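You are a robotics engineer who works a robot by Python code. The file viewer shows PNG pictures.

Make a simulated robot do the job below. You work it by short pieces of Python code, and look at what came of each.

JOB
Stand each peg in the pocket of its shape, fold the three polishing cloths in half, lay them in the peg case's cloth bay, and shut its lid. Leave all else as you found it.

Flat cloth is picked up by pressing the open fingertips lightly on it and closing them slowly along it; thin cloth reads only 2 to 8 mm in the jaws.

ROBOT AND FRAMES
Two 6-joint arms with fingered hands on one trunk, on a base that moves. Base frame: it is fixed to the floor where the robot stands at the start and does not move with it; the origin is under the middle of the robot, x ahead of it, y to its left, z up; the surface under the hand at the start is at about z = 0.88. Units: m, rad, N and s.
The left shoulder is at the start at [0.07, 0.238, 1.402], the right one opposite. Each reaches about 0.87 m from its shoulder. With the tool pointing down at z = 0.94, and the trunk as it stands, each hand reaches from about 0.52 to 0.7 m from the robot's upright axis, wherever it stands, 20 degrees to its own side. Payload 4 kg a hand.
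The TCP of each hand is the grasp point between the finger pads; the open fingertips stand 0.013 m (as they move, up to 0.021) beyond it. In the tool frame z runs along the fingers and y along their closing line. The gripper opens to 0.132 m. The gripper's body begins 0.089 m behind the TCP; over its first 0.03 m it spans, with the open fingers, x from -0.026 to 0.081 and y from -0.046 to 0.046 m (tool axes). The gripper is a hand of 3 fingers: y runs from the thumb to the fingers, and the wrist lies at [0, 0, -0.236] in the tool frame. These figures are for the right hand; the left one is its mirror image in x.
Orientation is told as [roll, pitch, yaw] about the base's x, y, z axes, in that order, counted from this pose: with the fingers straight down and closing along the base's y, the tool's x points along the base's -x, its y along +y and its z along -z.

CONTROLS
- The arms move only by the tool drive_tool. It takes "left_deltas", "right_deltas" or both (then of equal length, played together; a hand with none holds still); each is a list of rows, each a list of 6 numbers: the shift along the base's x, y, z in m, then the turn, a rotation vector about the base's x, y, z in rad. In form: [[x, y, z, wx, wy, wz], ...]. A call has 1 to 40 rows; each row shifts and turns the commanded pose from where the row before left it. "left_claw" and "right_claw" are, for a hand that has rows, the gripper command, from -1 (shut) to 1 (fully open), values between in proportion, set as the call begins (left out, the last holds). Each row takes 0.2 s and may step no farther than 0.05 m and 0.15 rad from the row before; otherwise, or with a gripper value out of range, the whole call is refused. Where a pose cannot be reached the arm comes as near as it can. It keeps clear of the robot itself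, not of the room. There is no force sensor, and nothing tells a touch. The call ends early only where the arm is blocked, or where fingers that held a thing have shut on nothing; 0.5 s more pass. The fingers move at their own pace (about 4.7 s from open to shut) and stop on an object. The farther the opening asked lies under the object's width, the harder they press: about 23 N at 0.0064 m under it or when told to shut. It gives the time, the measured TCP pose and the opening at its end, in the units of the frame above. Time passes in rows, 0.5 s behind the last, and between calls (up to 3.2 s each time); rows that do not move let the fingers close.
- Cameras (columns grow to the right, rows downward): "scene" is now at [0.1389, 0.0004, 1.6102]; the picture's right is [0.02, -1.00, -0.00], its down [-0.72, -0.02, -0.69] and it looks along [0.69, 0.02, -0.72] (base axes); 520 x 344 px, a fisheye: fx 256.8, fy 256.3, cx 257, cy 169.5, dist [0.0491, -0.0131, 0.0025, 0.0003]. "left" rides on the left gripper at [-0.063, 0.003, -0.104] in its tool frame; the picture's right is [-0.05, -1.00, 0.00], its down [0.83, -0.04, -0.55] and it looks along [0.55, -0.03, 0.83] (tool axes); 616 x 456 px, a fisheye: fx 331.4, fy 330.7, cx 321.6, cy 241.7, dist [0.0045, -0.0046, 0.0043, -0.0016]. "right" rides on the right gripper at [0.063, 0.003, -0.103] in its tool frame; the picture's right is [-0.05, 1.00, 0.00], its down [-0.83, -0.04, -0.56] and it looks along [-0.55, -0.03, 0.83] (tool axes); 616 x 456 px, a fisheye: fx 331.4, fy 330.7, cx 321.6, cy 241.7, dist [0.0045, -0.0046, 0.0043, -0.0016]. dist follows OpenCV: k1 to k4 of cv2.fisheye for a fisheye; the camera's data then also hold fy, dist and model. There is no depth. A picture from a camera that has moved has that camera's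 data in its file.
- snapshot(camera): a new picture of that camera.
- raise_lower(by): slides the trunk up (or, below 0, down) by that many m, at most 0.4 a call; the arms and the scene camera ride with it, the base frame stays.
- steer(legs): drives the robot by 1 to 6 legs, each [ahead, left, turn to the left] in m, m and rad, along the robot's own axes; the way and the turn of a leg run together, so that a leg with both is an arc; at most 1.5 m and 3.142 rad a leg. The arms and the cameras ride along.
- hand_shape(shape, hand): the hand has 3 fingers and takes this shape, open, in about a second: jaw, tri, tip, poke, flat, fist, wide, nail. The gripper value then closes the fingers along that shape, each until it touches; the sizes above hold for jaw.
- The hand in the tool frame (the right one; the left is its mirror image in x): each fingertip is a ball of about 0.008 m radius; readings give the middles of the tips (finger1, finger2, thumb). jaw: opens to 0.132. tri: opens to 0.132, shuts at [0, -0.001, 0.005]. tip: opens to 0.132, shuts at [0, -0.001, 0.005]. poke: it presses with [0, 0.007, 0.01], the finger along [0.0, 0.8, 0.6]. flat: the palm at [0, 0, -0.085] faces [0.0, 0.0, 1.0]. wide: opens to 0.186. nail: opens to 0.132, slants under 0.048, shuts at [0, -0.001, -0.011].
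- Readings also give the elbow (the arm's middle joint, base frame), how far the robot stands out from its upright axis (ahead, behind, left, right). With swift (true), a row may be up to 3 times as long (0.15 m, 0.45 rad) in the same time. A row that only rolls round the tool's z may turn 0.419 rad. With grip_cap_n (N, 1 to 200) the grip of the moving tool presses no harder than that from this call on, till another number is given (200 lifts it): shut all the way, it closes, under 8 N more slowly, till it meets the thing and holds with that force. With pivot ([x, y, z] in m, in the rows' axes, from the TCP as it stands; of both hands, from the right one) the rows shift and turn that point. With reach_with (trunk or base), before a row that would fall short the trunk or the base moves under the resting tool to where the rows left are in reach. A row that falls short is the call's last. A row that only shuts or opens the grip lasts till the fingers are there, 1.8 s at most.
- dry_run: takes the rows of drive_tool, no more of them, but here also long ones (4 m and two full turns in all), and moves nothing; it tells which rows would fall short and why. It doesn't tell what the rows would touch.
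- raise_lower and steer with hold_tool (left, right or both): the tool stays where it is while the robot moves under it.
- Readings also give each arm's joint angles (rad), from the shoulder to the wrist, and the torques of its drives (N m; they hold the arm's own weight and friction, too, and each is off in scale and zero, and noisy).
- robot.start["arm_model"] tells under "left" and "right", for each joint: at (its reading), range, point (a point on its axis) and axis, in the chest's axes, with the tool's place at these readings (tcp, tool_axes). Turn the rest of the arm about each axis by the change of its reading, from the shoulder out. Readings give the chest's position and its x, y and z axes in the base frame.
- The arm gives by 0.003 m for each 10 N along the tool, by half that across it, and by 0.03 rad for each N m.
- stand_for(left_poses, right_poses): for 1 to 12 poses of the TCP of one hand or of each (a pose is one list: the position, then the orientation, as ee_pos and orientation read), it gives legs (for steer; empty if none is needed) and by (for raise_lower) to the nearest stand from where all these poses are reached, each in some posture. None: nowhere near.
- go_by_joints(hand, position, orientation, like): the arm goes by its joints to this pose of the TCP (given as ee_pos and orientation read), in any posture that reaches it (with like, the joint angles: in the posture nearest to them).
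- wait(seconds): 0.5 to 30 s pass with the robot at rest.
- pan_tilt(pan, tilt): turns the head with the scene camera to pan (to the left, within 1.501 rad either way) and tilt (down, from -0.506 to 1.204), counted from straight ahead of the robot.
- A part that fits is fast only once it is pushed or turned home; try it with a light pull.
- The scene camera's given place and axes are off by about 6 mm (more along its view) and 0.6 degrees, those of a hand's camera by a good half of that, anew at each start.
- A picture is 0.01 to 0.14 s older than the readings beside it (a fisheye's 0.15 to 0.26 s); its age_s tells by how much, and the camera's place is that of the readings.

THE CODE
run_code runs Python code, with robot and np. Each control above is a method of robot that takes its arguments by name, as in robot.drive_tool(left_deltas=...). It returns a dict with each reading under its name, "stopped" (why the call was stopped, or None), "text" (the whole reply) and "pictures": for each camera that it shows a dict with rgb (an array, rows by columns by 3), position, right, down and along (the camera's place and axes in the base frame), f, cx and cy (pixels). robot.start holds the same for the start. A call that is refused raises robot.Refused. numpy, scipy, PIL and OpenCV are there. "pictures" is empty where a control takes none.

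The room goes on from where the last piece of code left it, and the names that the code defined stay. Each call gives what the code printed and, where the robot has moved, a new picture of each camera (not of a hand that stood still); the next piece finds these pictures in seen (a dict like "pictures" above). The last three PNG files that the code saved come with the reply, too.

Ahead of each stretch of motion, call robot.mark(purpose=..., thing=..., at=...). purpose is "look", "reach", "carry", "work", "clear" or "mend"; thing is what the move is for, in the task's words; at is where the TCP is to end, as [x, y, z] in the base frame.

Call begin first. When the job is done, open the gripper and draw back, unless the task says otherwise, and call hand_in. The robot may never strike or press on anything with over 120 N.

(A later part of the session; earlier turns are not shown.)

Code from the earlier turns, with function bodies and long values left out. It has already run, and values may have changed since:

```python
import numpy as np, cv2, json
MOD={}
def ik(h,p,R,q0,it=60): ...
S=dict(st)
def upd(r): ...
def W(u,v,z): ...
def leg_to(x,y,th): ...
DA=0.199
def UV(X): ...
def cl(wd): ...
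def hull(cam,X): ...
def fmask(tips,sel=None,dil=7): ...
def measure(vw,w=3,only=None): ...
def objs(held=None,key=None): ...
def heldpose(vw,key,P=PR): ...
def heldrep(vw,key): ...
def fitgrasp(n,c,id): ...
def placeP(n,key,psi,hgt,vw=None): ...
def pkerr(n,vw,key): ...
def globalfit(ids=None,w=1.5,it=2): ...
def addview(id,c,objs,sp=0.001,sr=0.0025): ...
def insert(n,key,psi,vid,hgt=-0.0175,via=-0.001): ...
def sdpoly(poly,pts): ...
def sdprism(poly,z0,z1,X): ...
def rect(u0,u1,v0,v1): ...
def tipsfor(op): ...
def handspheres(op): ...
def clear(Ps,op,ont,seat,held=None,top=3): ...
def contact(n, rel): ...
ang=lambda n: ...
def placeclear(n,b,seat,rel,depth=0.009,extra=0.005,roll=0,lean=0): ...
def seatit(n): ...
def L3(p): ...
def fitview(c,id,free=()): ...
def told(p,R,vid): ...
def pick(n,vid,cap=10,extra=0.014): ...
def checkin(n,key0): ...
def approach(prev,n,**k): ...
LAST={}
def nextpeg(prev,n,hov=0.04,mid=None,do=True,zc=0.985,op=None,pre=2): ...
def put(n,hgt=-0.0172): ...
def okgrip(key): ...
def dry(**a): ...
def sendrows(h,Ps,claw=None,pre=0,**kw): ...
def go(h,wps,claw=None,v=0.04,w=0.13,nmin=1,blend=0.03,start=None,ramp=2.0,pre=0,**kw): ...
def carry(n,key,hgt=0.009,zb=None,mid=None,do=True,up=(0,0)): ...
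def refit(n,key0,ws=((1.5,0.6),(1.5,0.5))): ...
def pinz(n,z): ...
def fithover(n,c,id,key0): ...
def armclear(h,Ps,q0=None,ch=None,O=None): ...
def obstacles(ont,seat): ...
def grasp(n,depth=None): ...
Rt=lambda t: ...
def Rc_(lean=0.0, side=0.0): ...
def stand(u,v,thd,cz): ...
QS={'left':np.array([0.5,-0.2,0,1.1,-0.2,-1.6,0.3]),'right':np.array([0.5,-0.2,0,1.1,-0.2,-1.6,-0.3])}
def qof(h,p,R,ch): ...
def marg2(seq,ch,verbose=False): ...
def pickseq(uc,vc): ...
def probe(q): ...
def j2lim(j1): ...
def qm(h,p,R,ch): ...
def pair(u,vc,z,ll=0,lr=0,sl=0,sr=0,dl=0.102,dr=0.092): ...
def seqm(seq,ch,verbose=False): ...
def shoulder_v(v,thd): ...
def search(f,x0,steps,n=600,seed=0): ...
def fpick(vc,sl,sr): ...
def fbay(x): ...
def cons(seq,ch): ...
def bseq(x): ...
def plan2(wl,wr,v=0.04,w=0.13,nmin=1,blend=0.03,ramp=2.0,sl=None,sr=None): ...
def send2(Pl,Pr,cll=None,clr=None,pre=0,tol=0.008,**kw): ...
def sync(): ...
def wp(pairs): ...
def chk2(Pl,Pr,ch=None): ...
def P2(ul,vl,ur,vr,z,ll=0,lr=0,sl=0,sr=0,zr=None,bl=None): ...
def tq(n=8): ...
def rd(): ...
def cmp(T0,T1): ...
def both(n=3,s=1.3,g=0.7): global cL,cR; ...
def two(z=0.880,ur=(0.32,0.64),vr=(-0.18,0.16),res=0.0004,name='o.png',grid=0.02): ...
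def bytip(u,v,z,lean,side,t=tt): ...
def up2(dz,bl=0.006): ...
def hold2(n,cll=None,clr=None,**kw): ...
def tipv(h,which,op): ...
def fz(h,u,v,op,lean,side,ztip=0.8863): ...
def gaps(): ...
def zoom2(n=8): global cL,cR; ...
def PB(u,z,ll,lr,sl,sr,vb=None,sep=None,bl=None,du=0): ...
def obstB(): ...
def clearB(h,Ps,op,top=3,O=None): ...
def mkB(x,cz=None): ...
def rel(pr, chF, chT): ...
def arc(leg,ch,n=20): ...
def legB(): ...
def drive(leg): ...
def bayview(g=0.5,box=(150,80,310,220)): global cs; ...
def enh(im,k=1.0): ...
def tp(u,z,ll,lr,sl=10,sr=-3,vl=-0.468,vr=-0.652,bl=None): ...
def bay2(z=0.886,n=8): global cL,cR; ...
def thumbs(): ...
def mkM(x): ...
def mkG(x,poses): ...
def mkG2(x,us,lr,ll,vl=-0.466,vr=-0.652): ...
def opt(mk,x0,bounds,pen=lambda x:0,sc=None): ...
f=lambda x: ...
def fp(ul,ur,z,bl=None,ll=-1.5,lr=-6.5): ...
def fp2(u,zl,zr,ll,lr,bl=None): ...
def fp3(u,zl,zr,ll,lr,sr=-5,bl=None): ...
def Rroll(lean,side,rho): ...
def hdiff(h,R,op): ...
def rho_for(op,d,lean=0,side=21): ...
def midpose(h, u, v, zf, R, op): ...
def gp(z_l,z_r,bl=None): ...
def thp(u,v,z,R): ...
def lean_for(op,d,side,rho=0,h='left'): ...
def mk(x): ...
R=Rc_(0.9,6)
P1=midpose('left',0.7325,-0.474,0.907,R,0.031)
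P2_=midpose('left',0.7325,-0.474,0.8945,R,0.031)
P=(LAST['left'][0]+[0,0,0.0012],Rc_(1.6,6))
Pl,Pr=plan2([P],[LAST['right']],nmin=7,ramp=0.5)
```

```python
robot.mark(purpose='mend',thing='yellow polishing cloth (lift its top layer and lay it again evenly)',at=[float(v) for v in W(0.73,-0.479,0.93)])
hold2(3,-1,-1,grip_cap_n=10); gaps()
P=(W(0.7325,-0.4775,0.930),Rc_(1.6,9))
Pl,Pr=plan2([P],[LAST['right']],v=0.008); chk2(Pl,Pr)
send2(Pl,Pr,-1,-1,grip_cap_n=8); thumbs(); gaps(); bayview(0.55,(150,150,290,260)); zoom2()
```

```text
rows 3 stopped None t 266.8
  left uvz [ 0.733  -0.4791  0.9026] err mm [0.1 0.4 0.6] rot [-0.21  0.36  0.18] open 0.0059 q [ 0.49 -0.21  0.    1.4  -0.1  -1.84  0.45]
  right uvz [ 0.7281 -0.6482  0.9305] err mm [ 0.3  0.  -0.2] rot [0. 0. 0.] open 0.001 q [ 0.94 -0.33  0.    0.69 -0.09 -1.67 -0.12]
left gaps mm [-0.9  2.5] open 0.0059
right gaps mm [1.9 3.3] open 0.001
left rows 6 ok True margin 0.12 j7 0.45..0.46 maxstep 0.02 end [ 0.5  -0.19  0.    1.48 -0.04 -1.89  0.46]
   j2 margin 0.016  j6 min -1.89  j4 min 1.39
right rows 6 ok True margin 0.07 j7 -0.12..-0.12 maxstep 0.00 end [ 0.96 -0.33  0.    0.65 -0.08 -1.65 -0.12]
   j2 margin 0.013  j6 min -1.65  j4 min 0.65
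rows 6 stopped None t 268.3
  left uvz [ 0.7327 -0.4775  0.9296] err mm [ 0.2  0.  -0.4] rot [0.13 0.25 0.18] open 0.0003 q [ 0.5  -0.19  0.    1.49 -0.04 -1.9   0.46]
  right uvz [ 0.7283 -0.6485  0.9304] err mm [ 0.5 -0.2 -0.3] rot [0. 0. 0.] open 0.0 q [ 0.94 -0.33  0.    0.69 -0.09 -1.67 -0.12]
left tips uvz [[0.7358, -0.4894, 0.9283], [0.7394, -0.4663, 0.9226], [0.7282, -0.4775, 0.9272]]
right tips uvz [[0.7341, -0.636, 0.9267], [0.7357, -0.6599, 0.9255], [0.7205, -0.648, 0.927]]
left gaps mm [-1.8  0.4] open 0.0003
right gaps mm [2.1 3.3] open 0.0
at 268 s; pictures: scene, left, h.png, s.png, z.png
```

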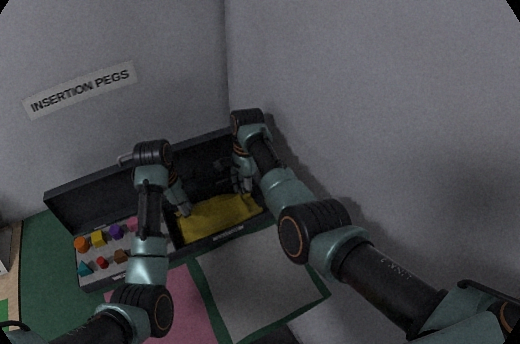

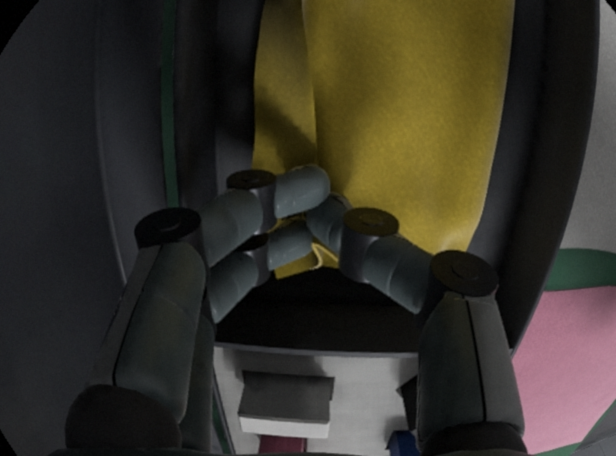

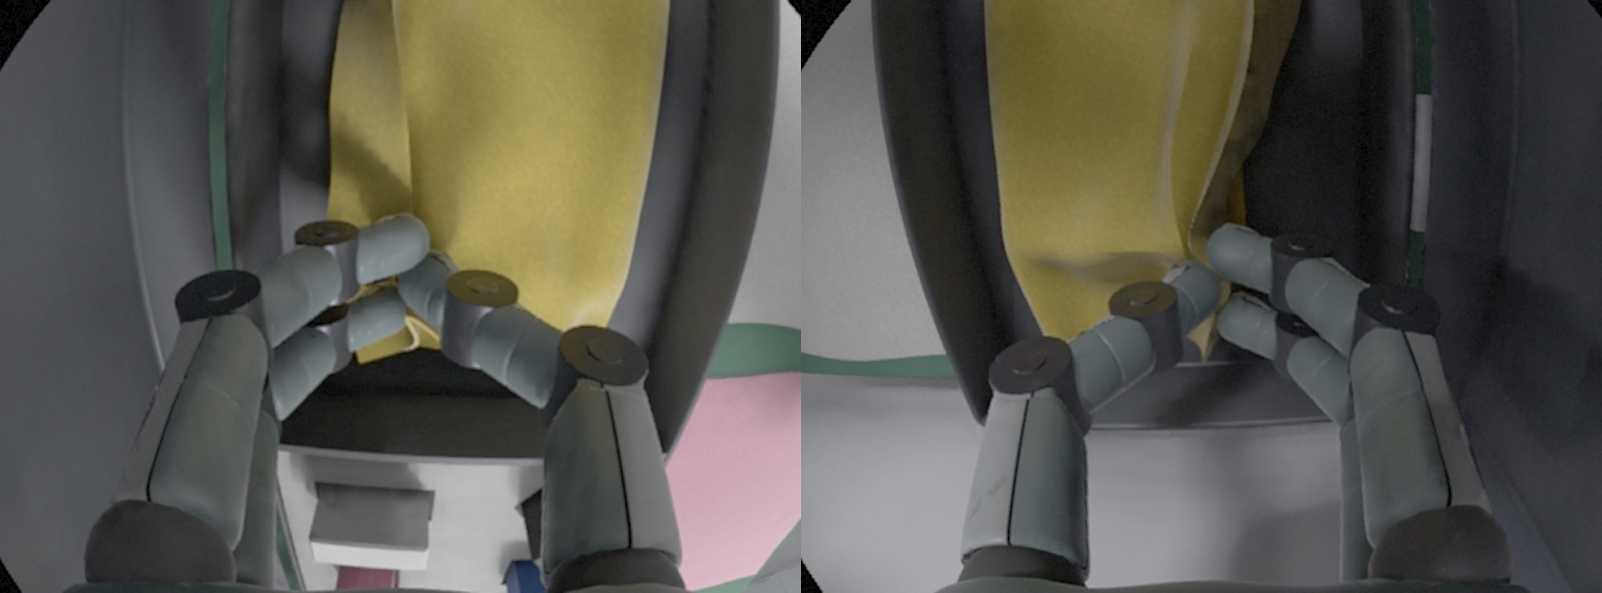

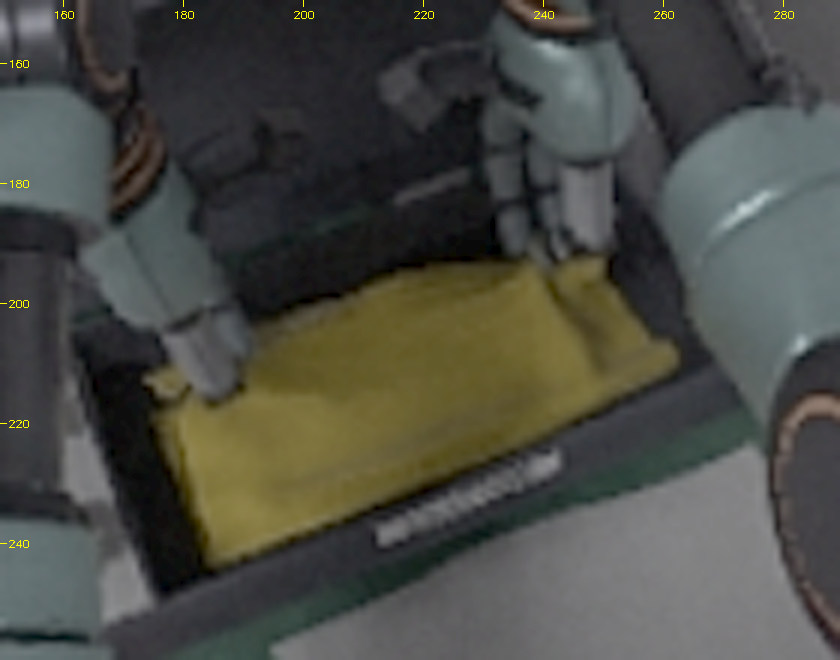

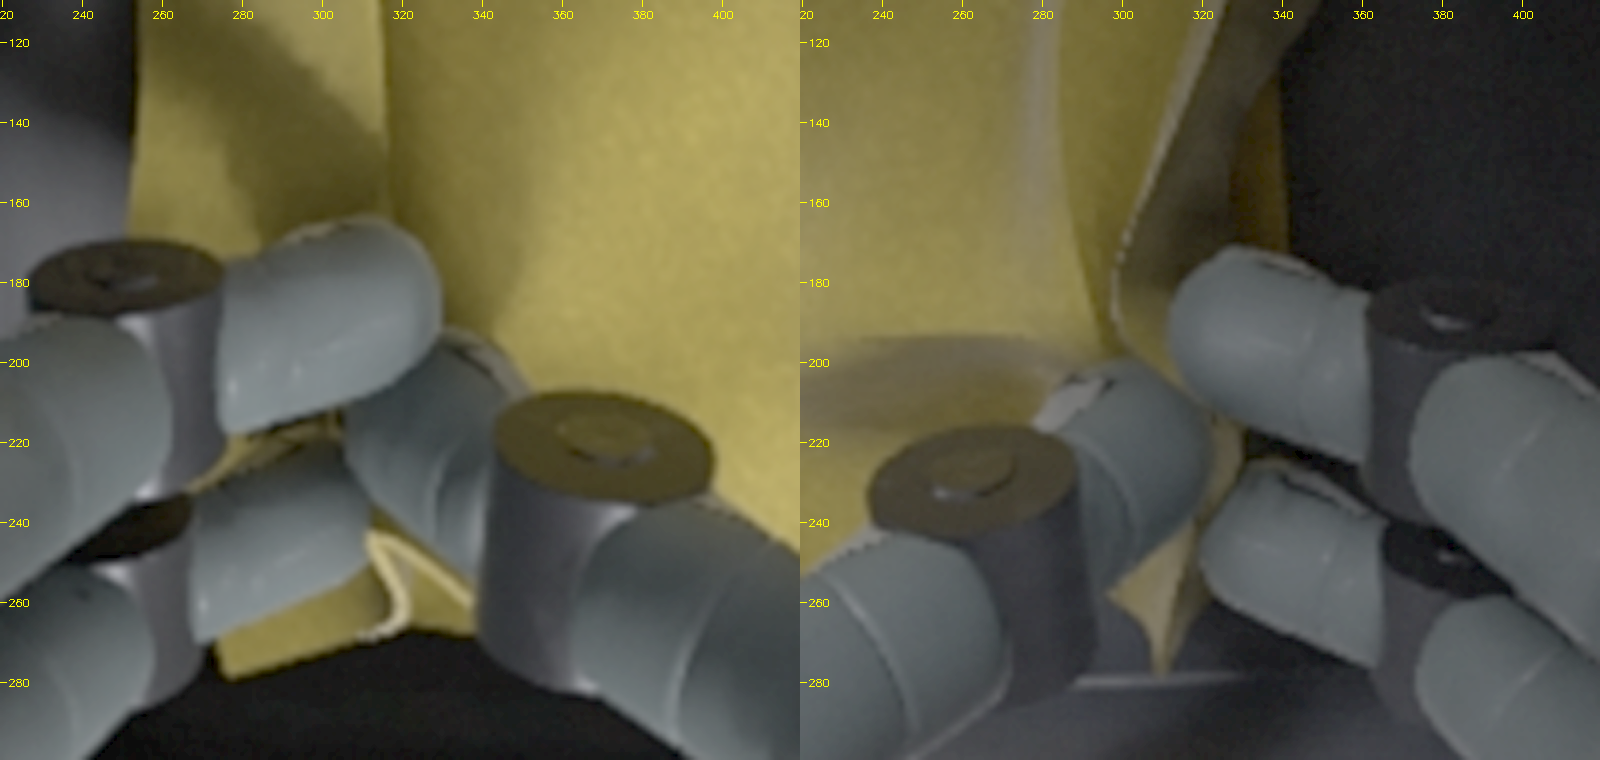

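```python
x0,y0,hd=S['robot x, y, heading']; su,sv_=UV(np.array([x0,y0,0]))[:2]; th=np.degrees(hd-DA); cz=S['chest position'][2]
chNow=stand(su,sv_,th,cz)
print('sep',np.linalg.norm(LAST['left'][0]-LAST['right'][0]))
def mk(x):
    ch=stand(x[0],x[1],x[2],x[3])
    seq=[PB(0.748,1.085,x[4],x[5],x[6],x[7],-0.56,0.172),PB(0.645,0.985,x[8],x[9],x[10],x[11],-0.56,0.172),PB(0.722,0.915,x[12],x[13],x[14],x[15],-0.56,0.172)]
    return seq,ch
for umin in(0.03,0.06,0.08):
  x,m=opt(mk,[0.06,-0.375,-21,1.34,30,35,8,-3,5,10,12,-3,20,25,8,-3],[(umin,0.16),(-0.40,-0.35),(-26,-15),(1.30,1.42),(0,50),(0,50),(0,15),(-6,0),(-10,30),(-10,30),(0,20),(-6,0),(10,35),(10,35),(0,12),(-6,0)],sc=[0.1,0.1,10,0.1]+[10]*12)
  print(np.round(x,3),round(m,3),np.round(cons(*mk(x)),2))
  seq,ch=mk(x)
  rd=rel(LAST,chNow,ch); print('  ride to',[np.round(UV(rd[h][0]),3) for h in rd])
  for it in seq: print('  ',[clearB(h,[it[h]],0.004,2) for h in('left','right')])
```

```text
sep 0.1708392664632292
[  0.03   -0.373 -15.94    1.345  20.176  34.324  13.432  -3.984  -1.907   7.515  20.     -5.851  13.492  35.     12.     -6.   ] 0.103 [0.1  0.19 0.25 0.11 0.33 0.17 0.1  0.1  0.29 0.13 0.16 0.13 0.1  0.34 0.1  0.1  0.51 0.1 ]
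  ride to [array([ 0.611, -0.398,  0.949]), array([ 0.625, -0.569,  0.949])]
   [[('lidtop', 16.5), ('handle', 29.2)], [('lidtop', 22.3), ('room', 32.5)]]
   [[('front', 51.1), ('board', 66.5)], [('room', 22.1), ('front', 49.3)]]
   [[('floor', 19.5), ('back', 29.5)], [('floor', 16.3), ('front', 24.8)]]
[  0.06   -0.35  -18.724   1.384  15.77   29.118  14.998  -5.429  -7.078   3.939  19.317  -4.812  10.     35.     12.     -6.   ] 0.093 [0.1  0.17 0.29 0.11 0.31 0.14 0.09 0.11 0.27 0.11 0.18 0.1  0.09 0.34 0.11 0.09 0.55 0.09]
  ride to [array([ 0.639, -0.404,  0.988]), array([ 0.645, -0.574,  0.988])]
   [[('lidtop', 14.1), ('handle', 25.6)], [('lidtop', 20.7), ('room', 26.5)]]
   [[('front', 52.0), ('board', 66.2)], [('room', 26.2), ('front', 49.9)]]
   [[('floor', 19.7), ('back', 27.7)], [('floor', 16.3), ('front', 24.8)]]
[  0.08   -0.35  -19.88    1.42   14.721  21.235  14.96   -4.073  -9.248   1.638  16.574  -5.368  10.     34.91   12.     -6.   ] 0.075 [0.07 0.18 0.34 0.1  0.31 0.07 0.08 0.12 0.26 0.1  0.21 0.08 0.07 0.37 0.12 0.07 0.59 0.07]
  ride to [array([ 0.658, -0.415,  1.024]), array([ 0.66 , -0.586,  1.024])]
   [[('lidtop', 13.6), ('handle', 24.7)], [('lidtop', 17.9), ('room', 30.4)]]
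   [[('front', 52.2), ('board', 66.0)], [('room', 23.9), ('front', 50.3)]]
   [[('floor', 19.7), ('back', 27.7)], [('floor', 16.3), ('front', 24.9)]]
at 268 s; pictures: none, as the robot has not moved
```

```python
VB=-0.560; SEP=0.172
def pen(x):
    ch=stand(x[0],x[1],x[2],x[3]); rd=rel(LAST,chNow,ch); a,b=UV(rd['left'][0]),UV(rd['right'][0])
    return 300*((a[1]+b[1])/2+0.558)**2+100*(a[0]-b[0])**2
x,m=opt(mk,[0.075,-0.385,-22,1.40,20,30,12,-3,-5,5,15,-4,12,30,10,-4],[(0.065,0.16),(-0.40,-0.35),(-26,-15),(1.36,1.405),(0,50),(0,50),(0,15),(-5,0),(-10,30),(-10,30),(0,20),(-5,0),(10,30),(10,30),(0,12),(-5,0)],pen=pen,sc=[0.1,0.1,10,0.1]+[10]*12)
print(np.round(x,3),round(m,3),np.round(cons(*mk(x)),2)); XZ=x
seq,chZ=mk(x); rd=rel(LAST,chNow,chZ); print('  ride to',[np.round(UV(rd[h][0]),3) for h in rd],shoulder_v(x[1],x[2]))
for it in seq: print('  ',[clearB(h,[it[h]],0.004,2) for h in('left','right')])
Pl,Pr=plan2(*wp(seq),v=0.02,sl=rd['left'],sr=rd['right']); chk2(Pl,Pr,chZ); print(clearB('left',Pl,0.004),clearB('right',Pr,0.004))
t=W(x[0],x[1],0); leg=leg_to(t[0],t[1],DA+np.radians(x[2])); print(leg, S['trunk travel left (down, up)'])
```

```text
[  0.106  -0.386 -21.765   1.36   20.     12.426  12.     -4.372   0.398 -10.     19.851  -5.     12.     13.079  10.     -5.   ] 0.021 [0.05 0.07 0.62 0.02 0.19 0.05 0.04 0.04 0.68 0.02 0.09 0.04 0.03 0.22 0.41 0.02 0.37 0.02]
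  ride to [array([ 0.681, -0.471,  0.964]), array([ 0.678, -0.641,  0.964])] -0.6999999886051123
   [[('lidtop', 16.5), ('handle', 29.1)], [('lidtop', 13.9), ('room', 28.4)]]
   [[('front', 50.7), ('board', 66.7)], [('room', 25.7), ('front', 52.4)]]
   [[('floor', 19.7), ('back', 28.9)], [('floor', 19.4), ('room', 26.0)]]
left rows 20 ok True margin 0.08 j7 0.43..0.51 maxstep 0.08 end [ 0.45 -0.18  0.    1.37 -0.09 -1.57  0.44]
   j2 margin 0.031  j6 min -1.93  j4 min 1.37
right rows 20 ok True margin 0.06 j7 -0.13..-0.09 maxstep 0.21 end [ 0.91 -0.31  0.    0.55 -0.07 -1.27 -0.13]
   j2 margin 0.012  j6 min -1.80  j4 min 0.43
[('floor', 19.7), ('lidtop', 21.5), ('back', 28.9)] [('lidtop', 18.1), ('floor', 19.4), ('room', 25.4)]
[-0.04928040188239907, -0.016783183462910255, 0.007136942591344175] [-0.772, 0.168]
at 268 s; pictures: none, as the robot has not moved
```

```python
def marg1(h,p,R,ch):
    pl=ch[1].T@(p-ch[0]); Rl=ch[1].T@R; m=MOD[h]; rg=m['rg'].copy(); m['rg']=np.where(np.abs(rg)>0,rg+np.array([-0.6,0.6]),0); m['rg'][3,0]=0.25
    q,ok=ik(h,pl,Rl,QS[h],40); m['rg']=rg
    d=np.linalg.norm(pl-0.2364*Rl[:,2]-m['pt'][1])
    return min(q[1]-j2lim(q[0]),(2.007+q[5])*0.5,(0.634-d)*4,1 if ok else -0.2)
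def scan(h,u,v,z,side,ch,leans=range(-15,56,3),thr=0.03):
    ms=np.array([marg1(h,W(u,v,z),Rc_(l,side),ch) for l in leans]); L=np.array(list(leans)); ok=L[ms>thr]
    return (int(L[ms.argmax()]),round(float(ms.max()),3),(int(ok.min()),int(ok.max())) if len(ok) else None)
for su_,cz_ in((0.075,1.40),(0.06,1.38),(0.08,1.37)):
    ch=stand(su_,-0.386,-21.8,cz_); rd=rel(LAST,chNow,ch); print(su_,cz_,'ride',[np.round(UV(rd[h][0]),3) for h in rd])
    for u,z in((0.748,1.085),(0.70,1.035),(0.645,0.985),(0.722,0.915)):
        print('  ',u,z,'L',scan('left',u,VB+SEP/2,z,12,ch),'R',scan('right',u,VB-SEP/2,z,-4,ch))
```

```text
0.075 1.4 ride [array([ 0.651, -0.471,  1.004]), array([ 0.647, -0.642,  1.004])]
   0.748 1.085 L (18, 0.134, (-12, 27)) R (21, 0.014, None)
   0.7 1.035 L (9, 0.101, (-15, 15)) R (9, 0.018, None)
   0.645 0.985 L (-3, 0.07, (-15, 0)) R (0, 0.007, None)
   0.722 0.915 L (6, 0.175, (-3, 21)) R (27, 0.011, None)
0.06 1.38 ride [array([ 0.636, -0.471,  0.984]), array([ 0.632, -0.642,  0.984])]
   0.748 1.085 L (21, 0.145, (-9, 30)) R (24, 0.018, None)
   0.7 1.035 L (12, 0.109, (-15, 18)) R (12, 0.021, None)
   0.645 0.985 L (0, 0.068, (-12, 3)) R (0, 0.005, None)
   0.722 0.915 L (9, 0.177, (-3, 24)) R (30, 0.005, None)
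0.08 1.37 ride [array([ 0.656, -0.471,  0.974]), array([ 0.652, -0.642,  0.974])]
   0.748 1.085 L (21, 0.102, (-12, 27)) R (18, 0.024, None)
   0.7 1.035 L (12, 0.064, (3, 15)) R (6, 0.013, None)
   0.645 0.985 L (0, 0.039, (0, 0)) R (-3, 0.01, None)
   0.722 0.915 L (3, 0.186, (-9, 18)) R (21, 0.015, None)
at 268 s; pictures: none, as the robot has not moved
```

```python
for su_,v_,th_,cz_ in((0.065,-0.386,-20.5,1.385),(0.065,-0.38,-21,1.385),(0.055,-0.386,-20.5,1.37)):
    ch=stand(su_,v_,th_,cz_); rd=rel(LAST,chNow,ch); print(su_,cz_,'ride',[np.round(UV(rd[h][0]),3) for h in rd],shoulder_v(v_,th_))
    for u,z in((0.748,1.085),(0.70,1.035),(0.645,0.985),(0.722,0.915)):
        print('  ',u,z,'L',scan('left',u,VB+SEP/2,z,12,ch,thr=0.015),'R',scan('right',u,VB-SEP/2,z,-6,ch,thr=0.015))
```

```text
0.065 1.385 ride [array([ 0.642, -0.458,  0.989]), array([ 0.643, -0.628,  0.989])] -0.700882895355166
   0.748 1.085 L (18, 0.134, (-9, 27)) R (24, 0.039, (21, 27))
   0.7 1.035 L (9, 0.101, (-15, 15)) R (12, 0.045, (12, 15))
   0.645 0.985 L (-3, 0.063, (-15, 3)) R (0, 0.038, (0, 3))
   0.722 0.915 L (6, 0.163, (-3, 21)) R (27, 0.022, (27, 30))
0.065 1.385 ride [array([ 0.642, -0.457,  0.989]), array([ 0.64 , -0.628,  0.989])] -0.6944956886823035
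   0.748 1.085 L (18, 0.133, (-9, 27)) R (24, 0.045, (21, 27))
   0.7 1.035 L (9, 0.101, (-15, 15)) R (12, 0.047, (12, 15))
   0.645 0.985 L (-3, 0.065, (-15, 3)) R (3, 0.032, (0, 3))
   0.722 0.915 L (6, 0.161, (-3, 21)) R (30, 0.029, (30, 30))
0.055 1.37 ride [array([ 0.632, -0.458,  0.974]), array([ 0.633, -0.628,  0.974])] -0.700882895355166
   0.748 1.085 L (21, 0.132, (-6, 30)) R (24, 0.045, (24, 30))
   0.7 1.035 L (12, 0.098, (-15, 18)) R (15, 0.04, (12, 18))
   0.645 0.985 L (0, 0.064, (-15, 6)) R (3, 0.039, (3, 6))
   0.722 0.915 L (9, 0.167, (-3, 24)) R (30, 0.03, (30, 30))
at 268 s; pictures: none, as the robot has not moved
```

```python
r=upd(robot.raise_lower(by=0.054)); print(r['stopped'],S['t'],S['chest position']); sync(); gaps()
bayview(0.55,(150,150,290,260)); zoom2()
```

```text
None 269.6 [0.2329, -0.3507, 1.3806]
left gaps mm [-1.8  0.4] open 0.0007
right gaps mm [2.1 3.3] open 0.0
at 270 s; pictures: scene, right, left, h.png, s.png, z.png
```

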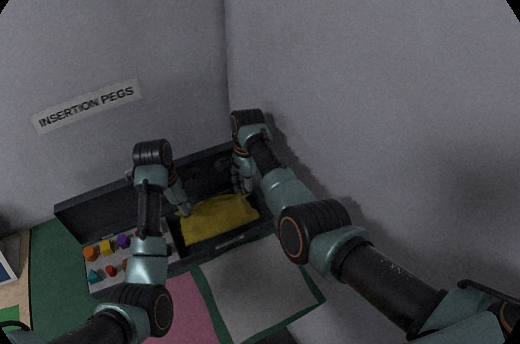

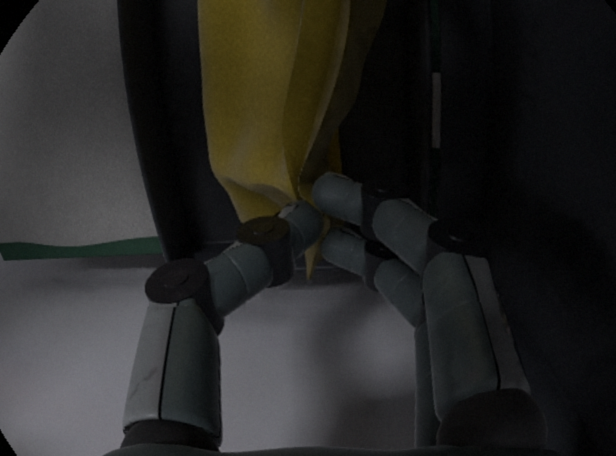

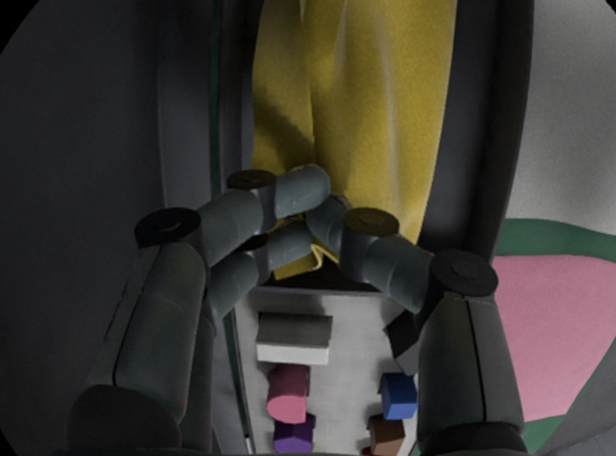

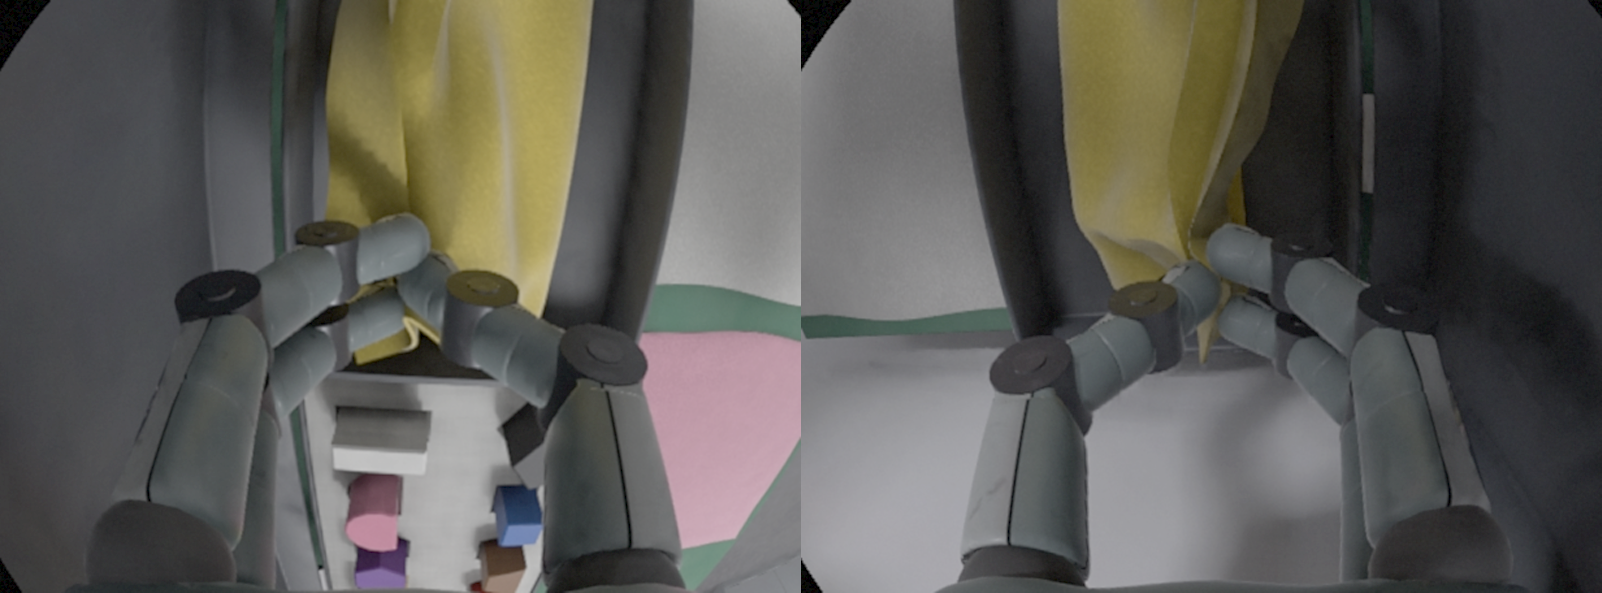

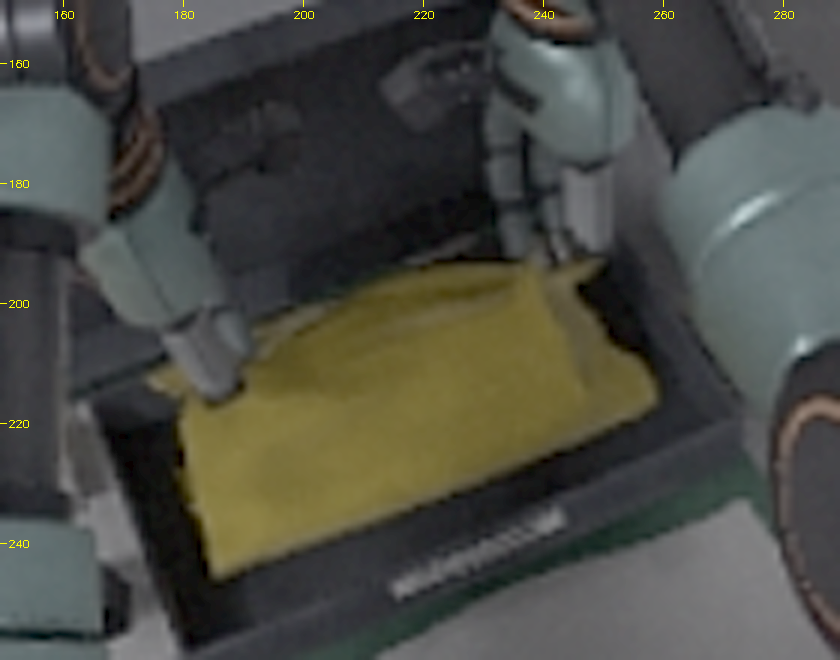

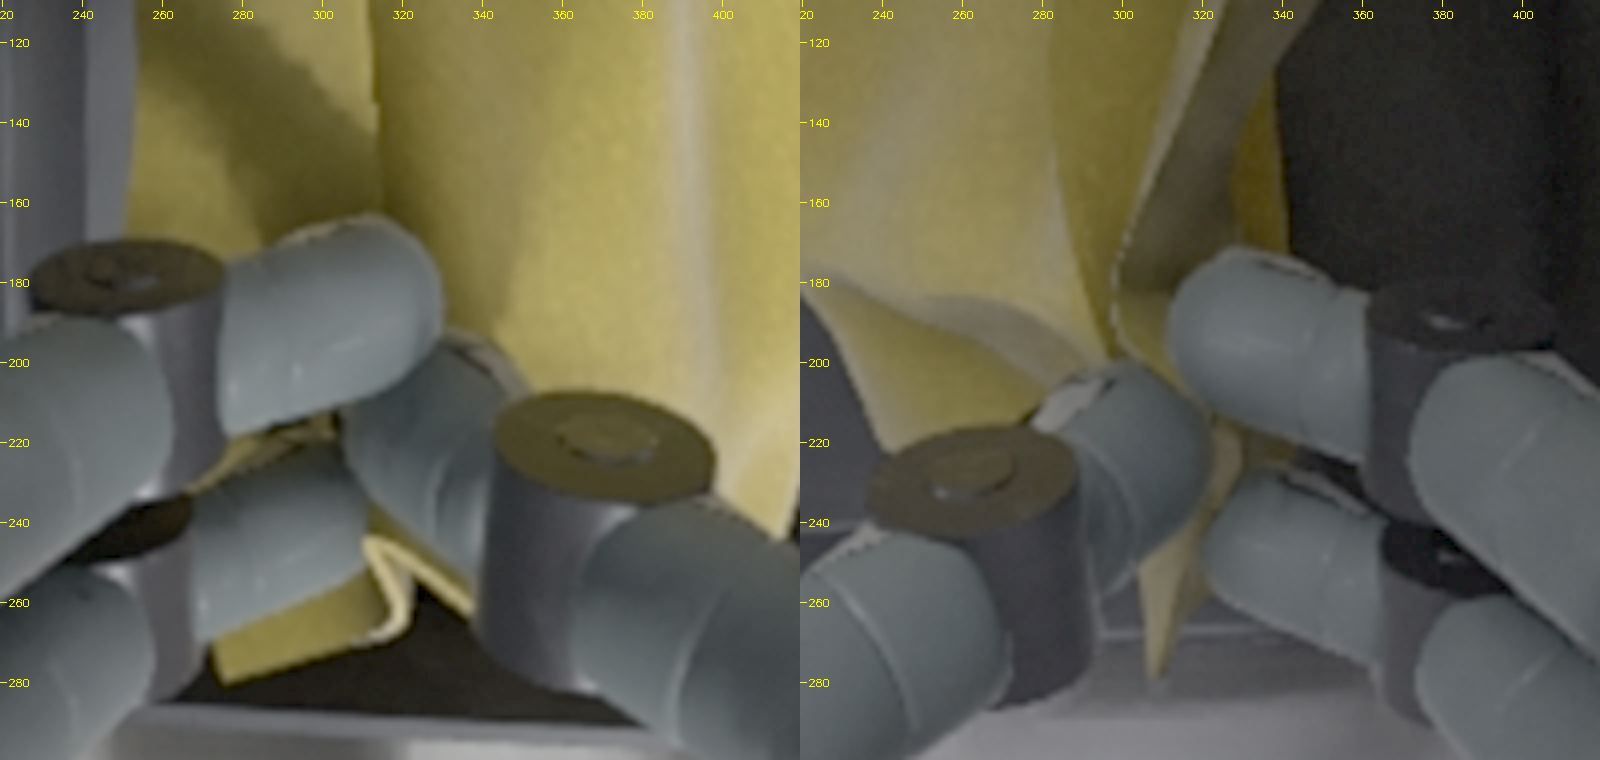

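```python
t=W(0.062,-0.382,0); leg=leg_to(t[0],t[1],DA+np.radians(-21.0)); print(leg)
drive([leg]); gaps(); bayview(0.55,(150,130,300,250)); bay2(0.888)
```

```text
[-0.09138816424797191, -0.02861523076379979, 0.020480857081190795]
stopped None t 271.5 stand [ 0.0572 -0.3795  0.    ] theta -20.86
  left [ 0.6376 -0.4583  0.9838] 0.0003 [  1.3  -8.8 -77.2]
  right [ 0.6369 -0.6285  0.9844] 0.0 [ -0.5   6.  -77.6]
left gaps mm [-1.8  0.4] open 0.0003
right gaps mm [2.1 3.3] open 0.0
at 272 s; pictures: scene, right, left, h.png, s.png, o.png
```

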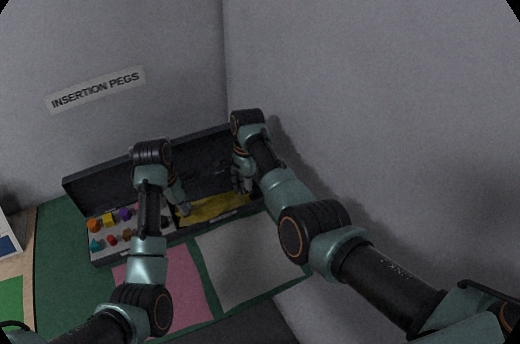

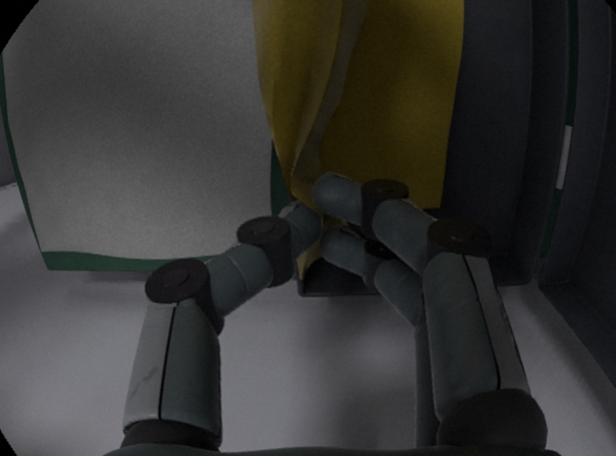

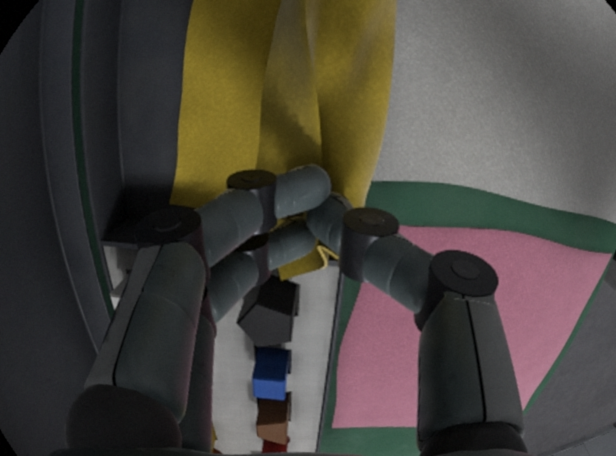

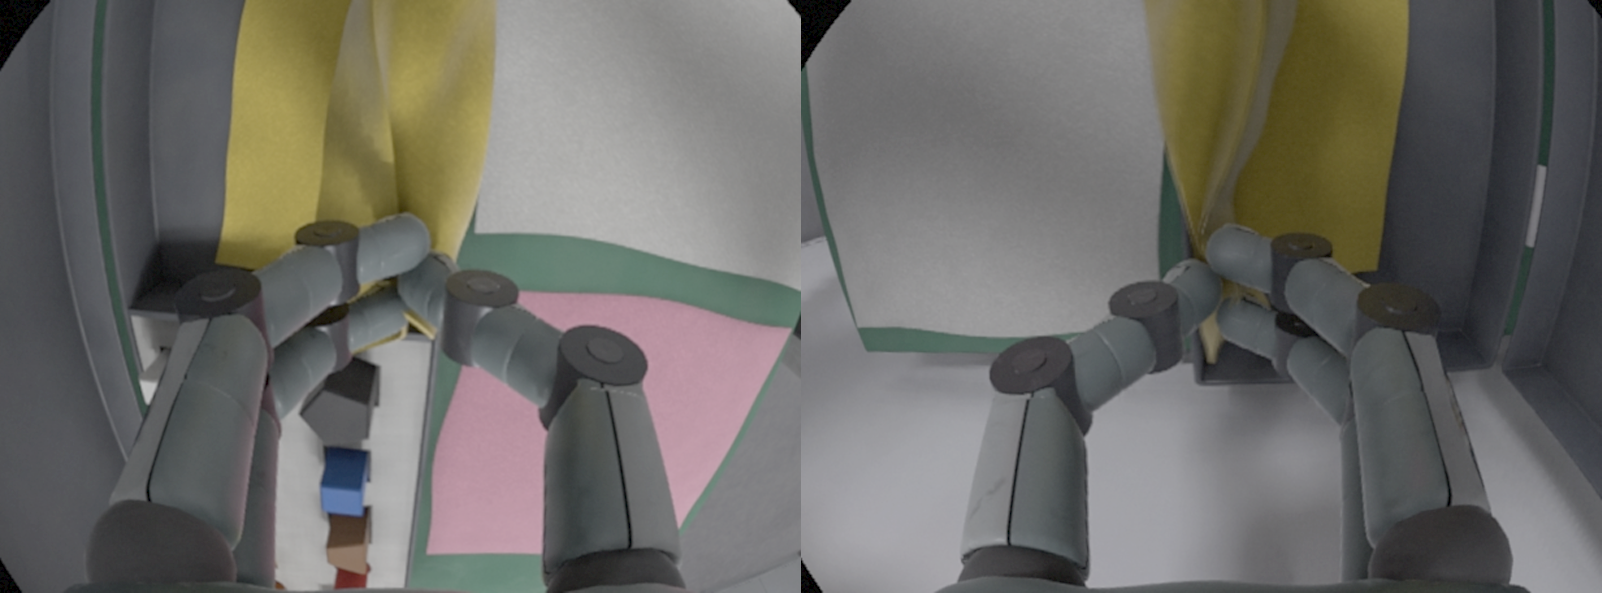

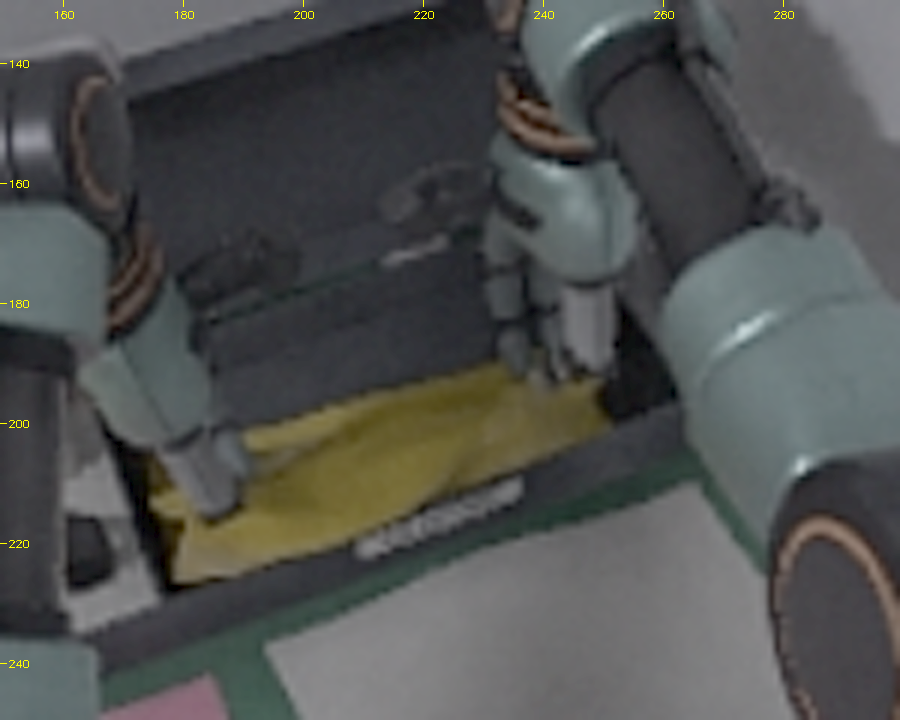

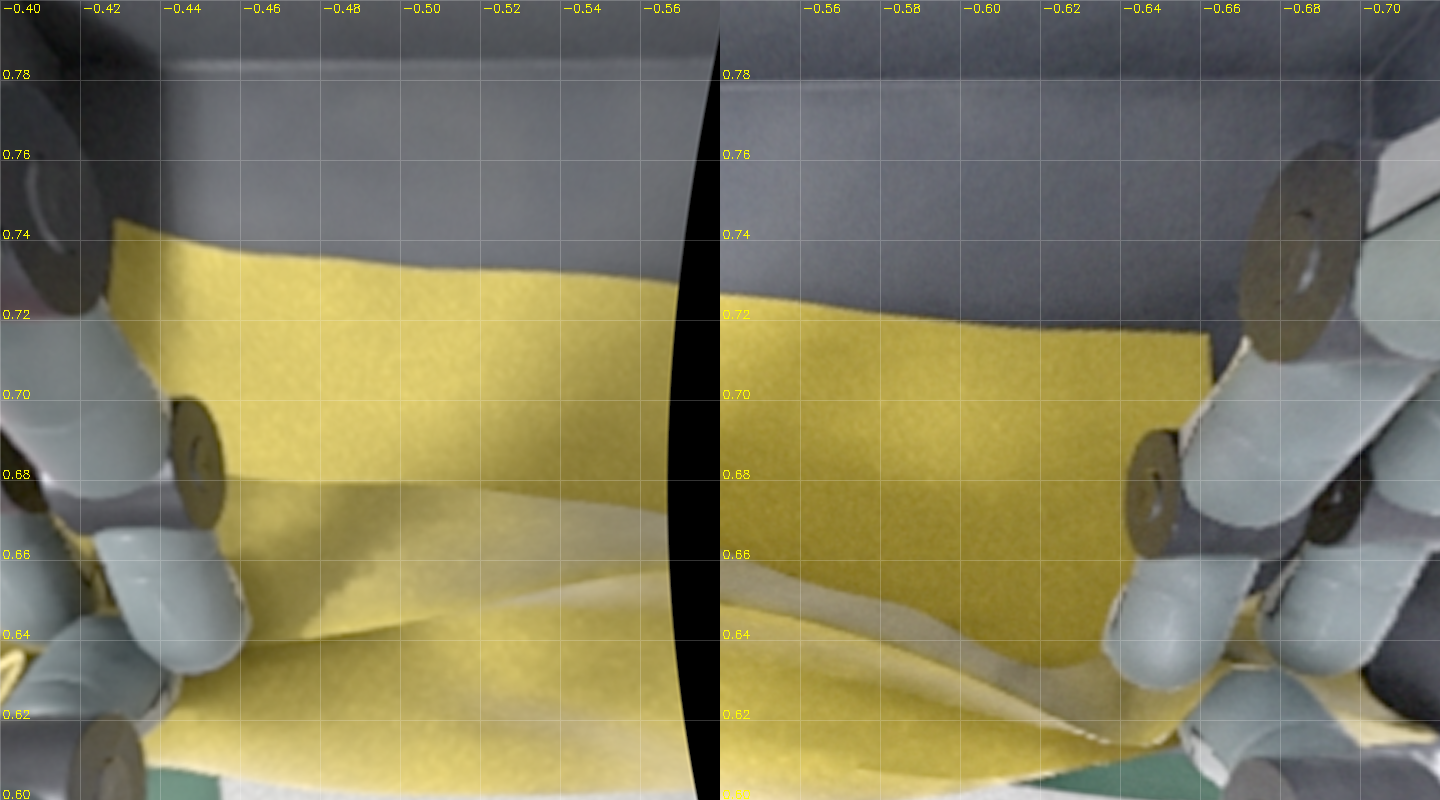

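```python
VB=-0.556; SEP=0.172
seq=[PB(0.695,1.035,9,13,12,-6),PB(0.745,1.076,20,25,12,-6)]
Pl,Pr=plan2(*wp(seq),v=0.018,w=0.1); chk2(Pl,Pr); print(clearB('left',Pl,0.004),clearB('right',Pr,0.004))
robot.mark(purpose='mend',thing='yellow polishing cloth (hang it up to lay it again evenly)',at=[float(v) for v in seq[-1]['left'][0]])
send2(Pl,Pr,-1,-1,grip_cap_n=6); gaps(); bayview(0.55,(150,110,300,250)); bay2(0.888)
```

```text
left rows 10 ok True margin 0.12 j7 0.45..0.46 maxstep 0.03 end [ 0.7  -0.16  0.    1.41 -0.09 -1.71  0.45]
   j2 margin 0.037  j6 min -1.89  j4 min 1.41
right rows 10 ok True margin 0.07 j7 -0.12..-0.10 maxstep 0.04 end [ 1.03 -0.32  0.    0.74 -0.02 -1.37 -0.1 ]
   j2 margin 0.014  j6 min -1.65  j4 min 0.64
[('lidtop', 16.1), ('handle', 31.8), ('lidback', 42.7)] [('lidtop', 19.4), ('room', 26.6), ('lidright', 37.7)]
rows 10 stopped None t 275.0
  left uvz [ 0.7454 -0.4695  1.0759] err mm [ 0.4  0.5 -0.1] rot [0.06 0.13 0.08] open 0.0 q [ 0.69 -0.16  0.    1.44 -0.09 -1.72  0.44]
  right uvz [ 0.7449 -0.6423  1.0757] err mm [-0.1 -0.3 -0.3] rot [ 0.11 -0.19  0.08] open 0.0 q [ 1.   -0.33  0.    0.8  -0.03 -1.39 -0.1 ]
left gaps mm [-1.2  0.4] open 0.0
right gaps mm [2.1 2.5] open 0.0
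at 275 s; pictures: scene, right, left, h.png, s.png, o.png
```

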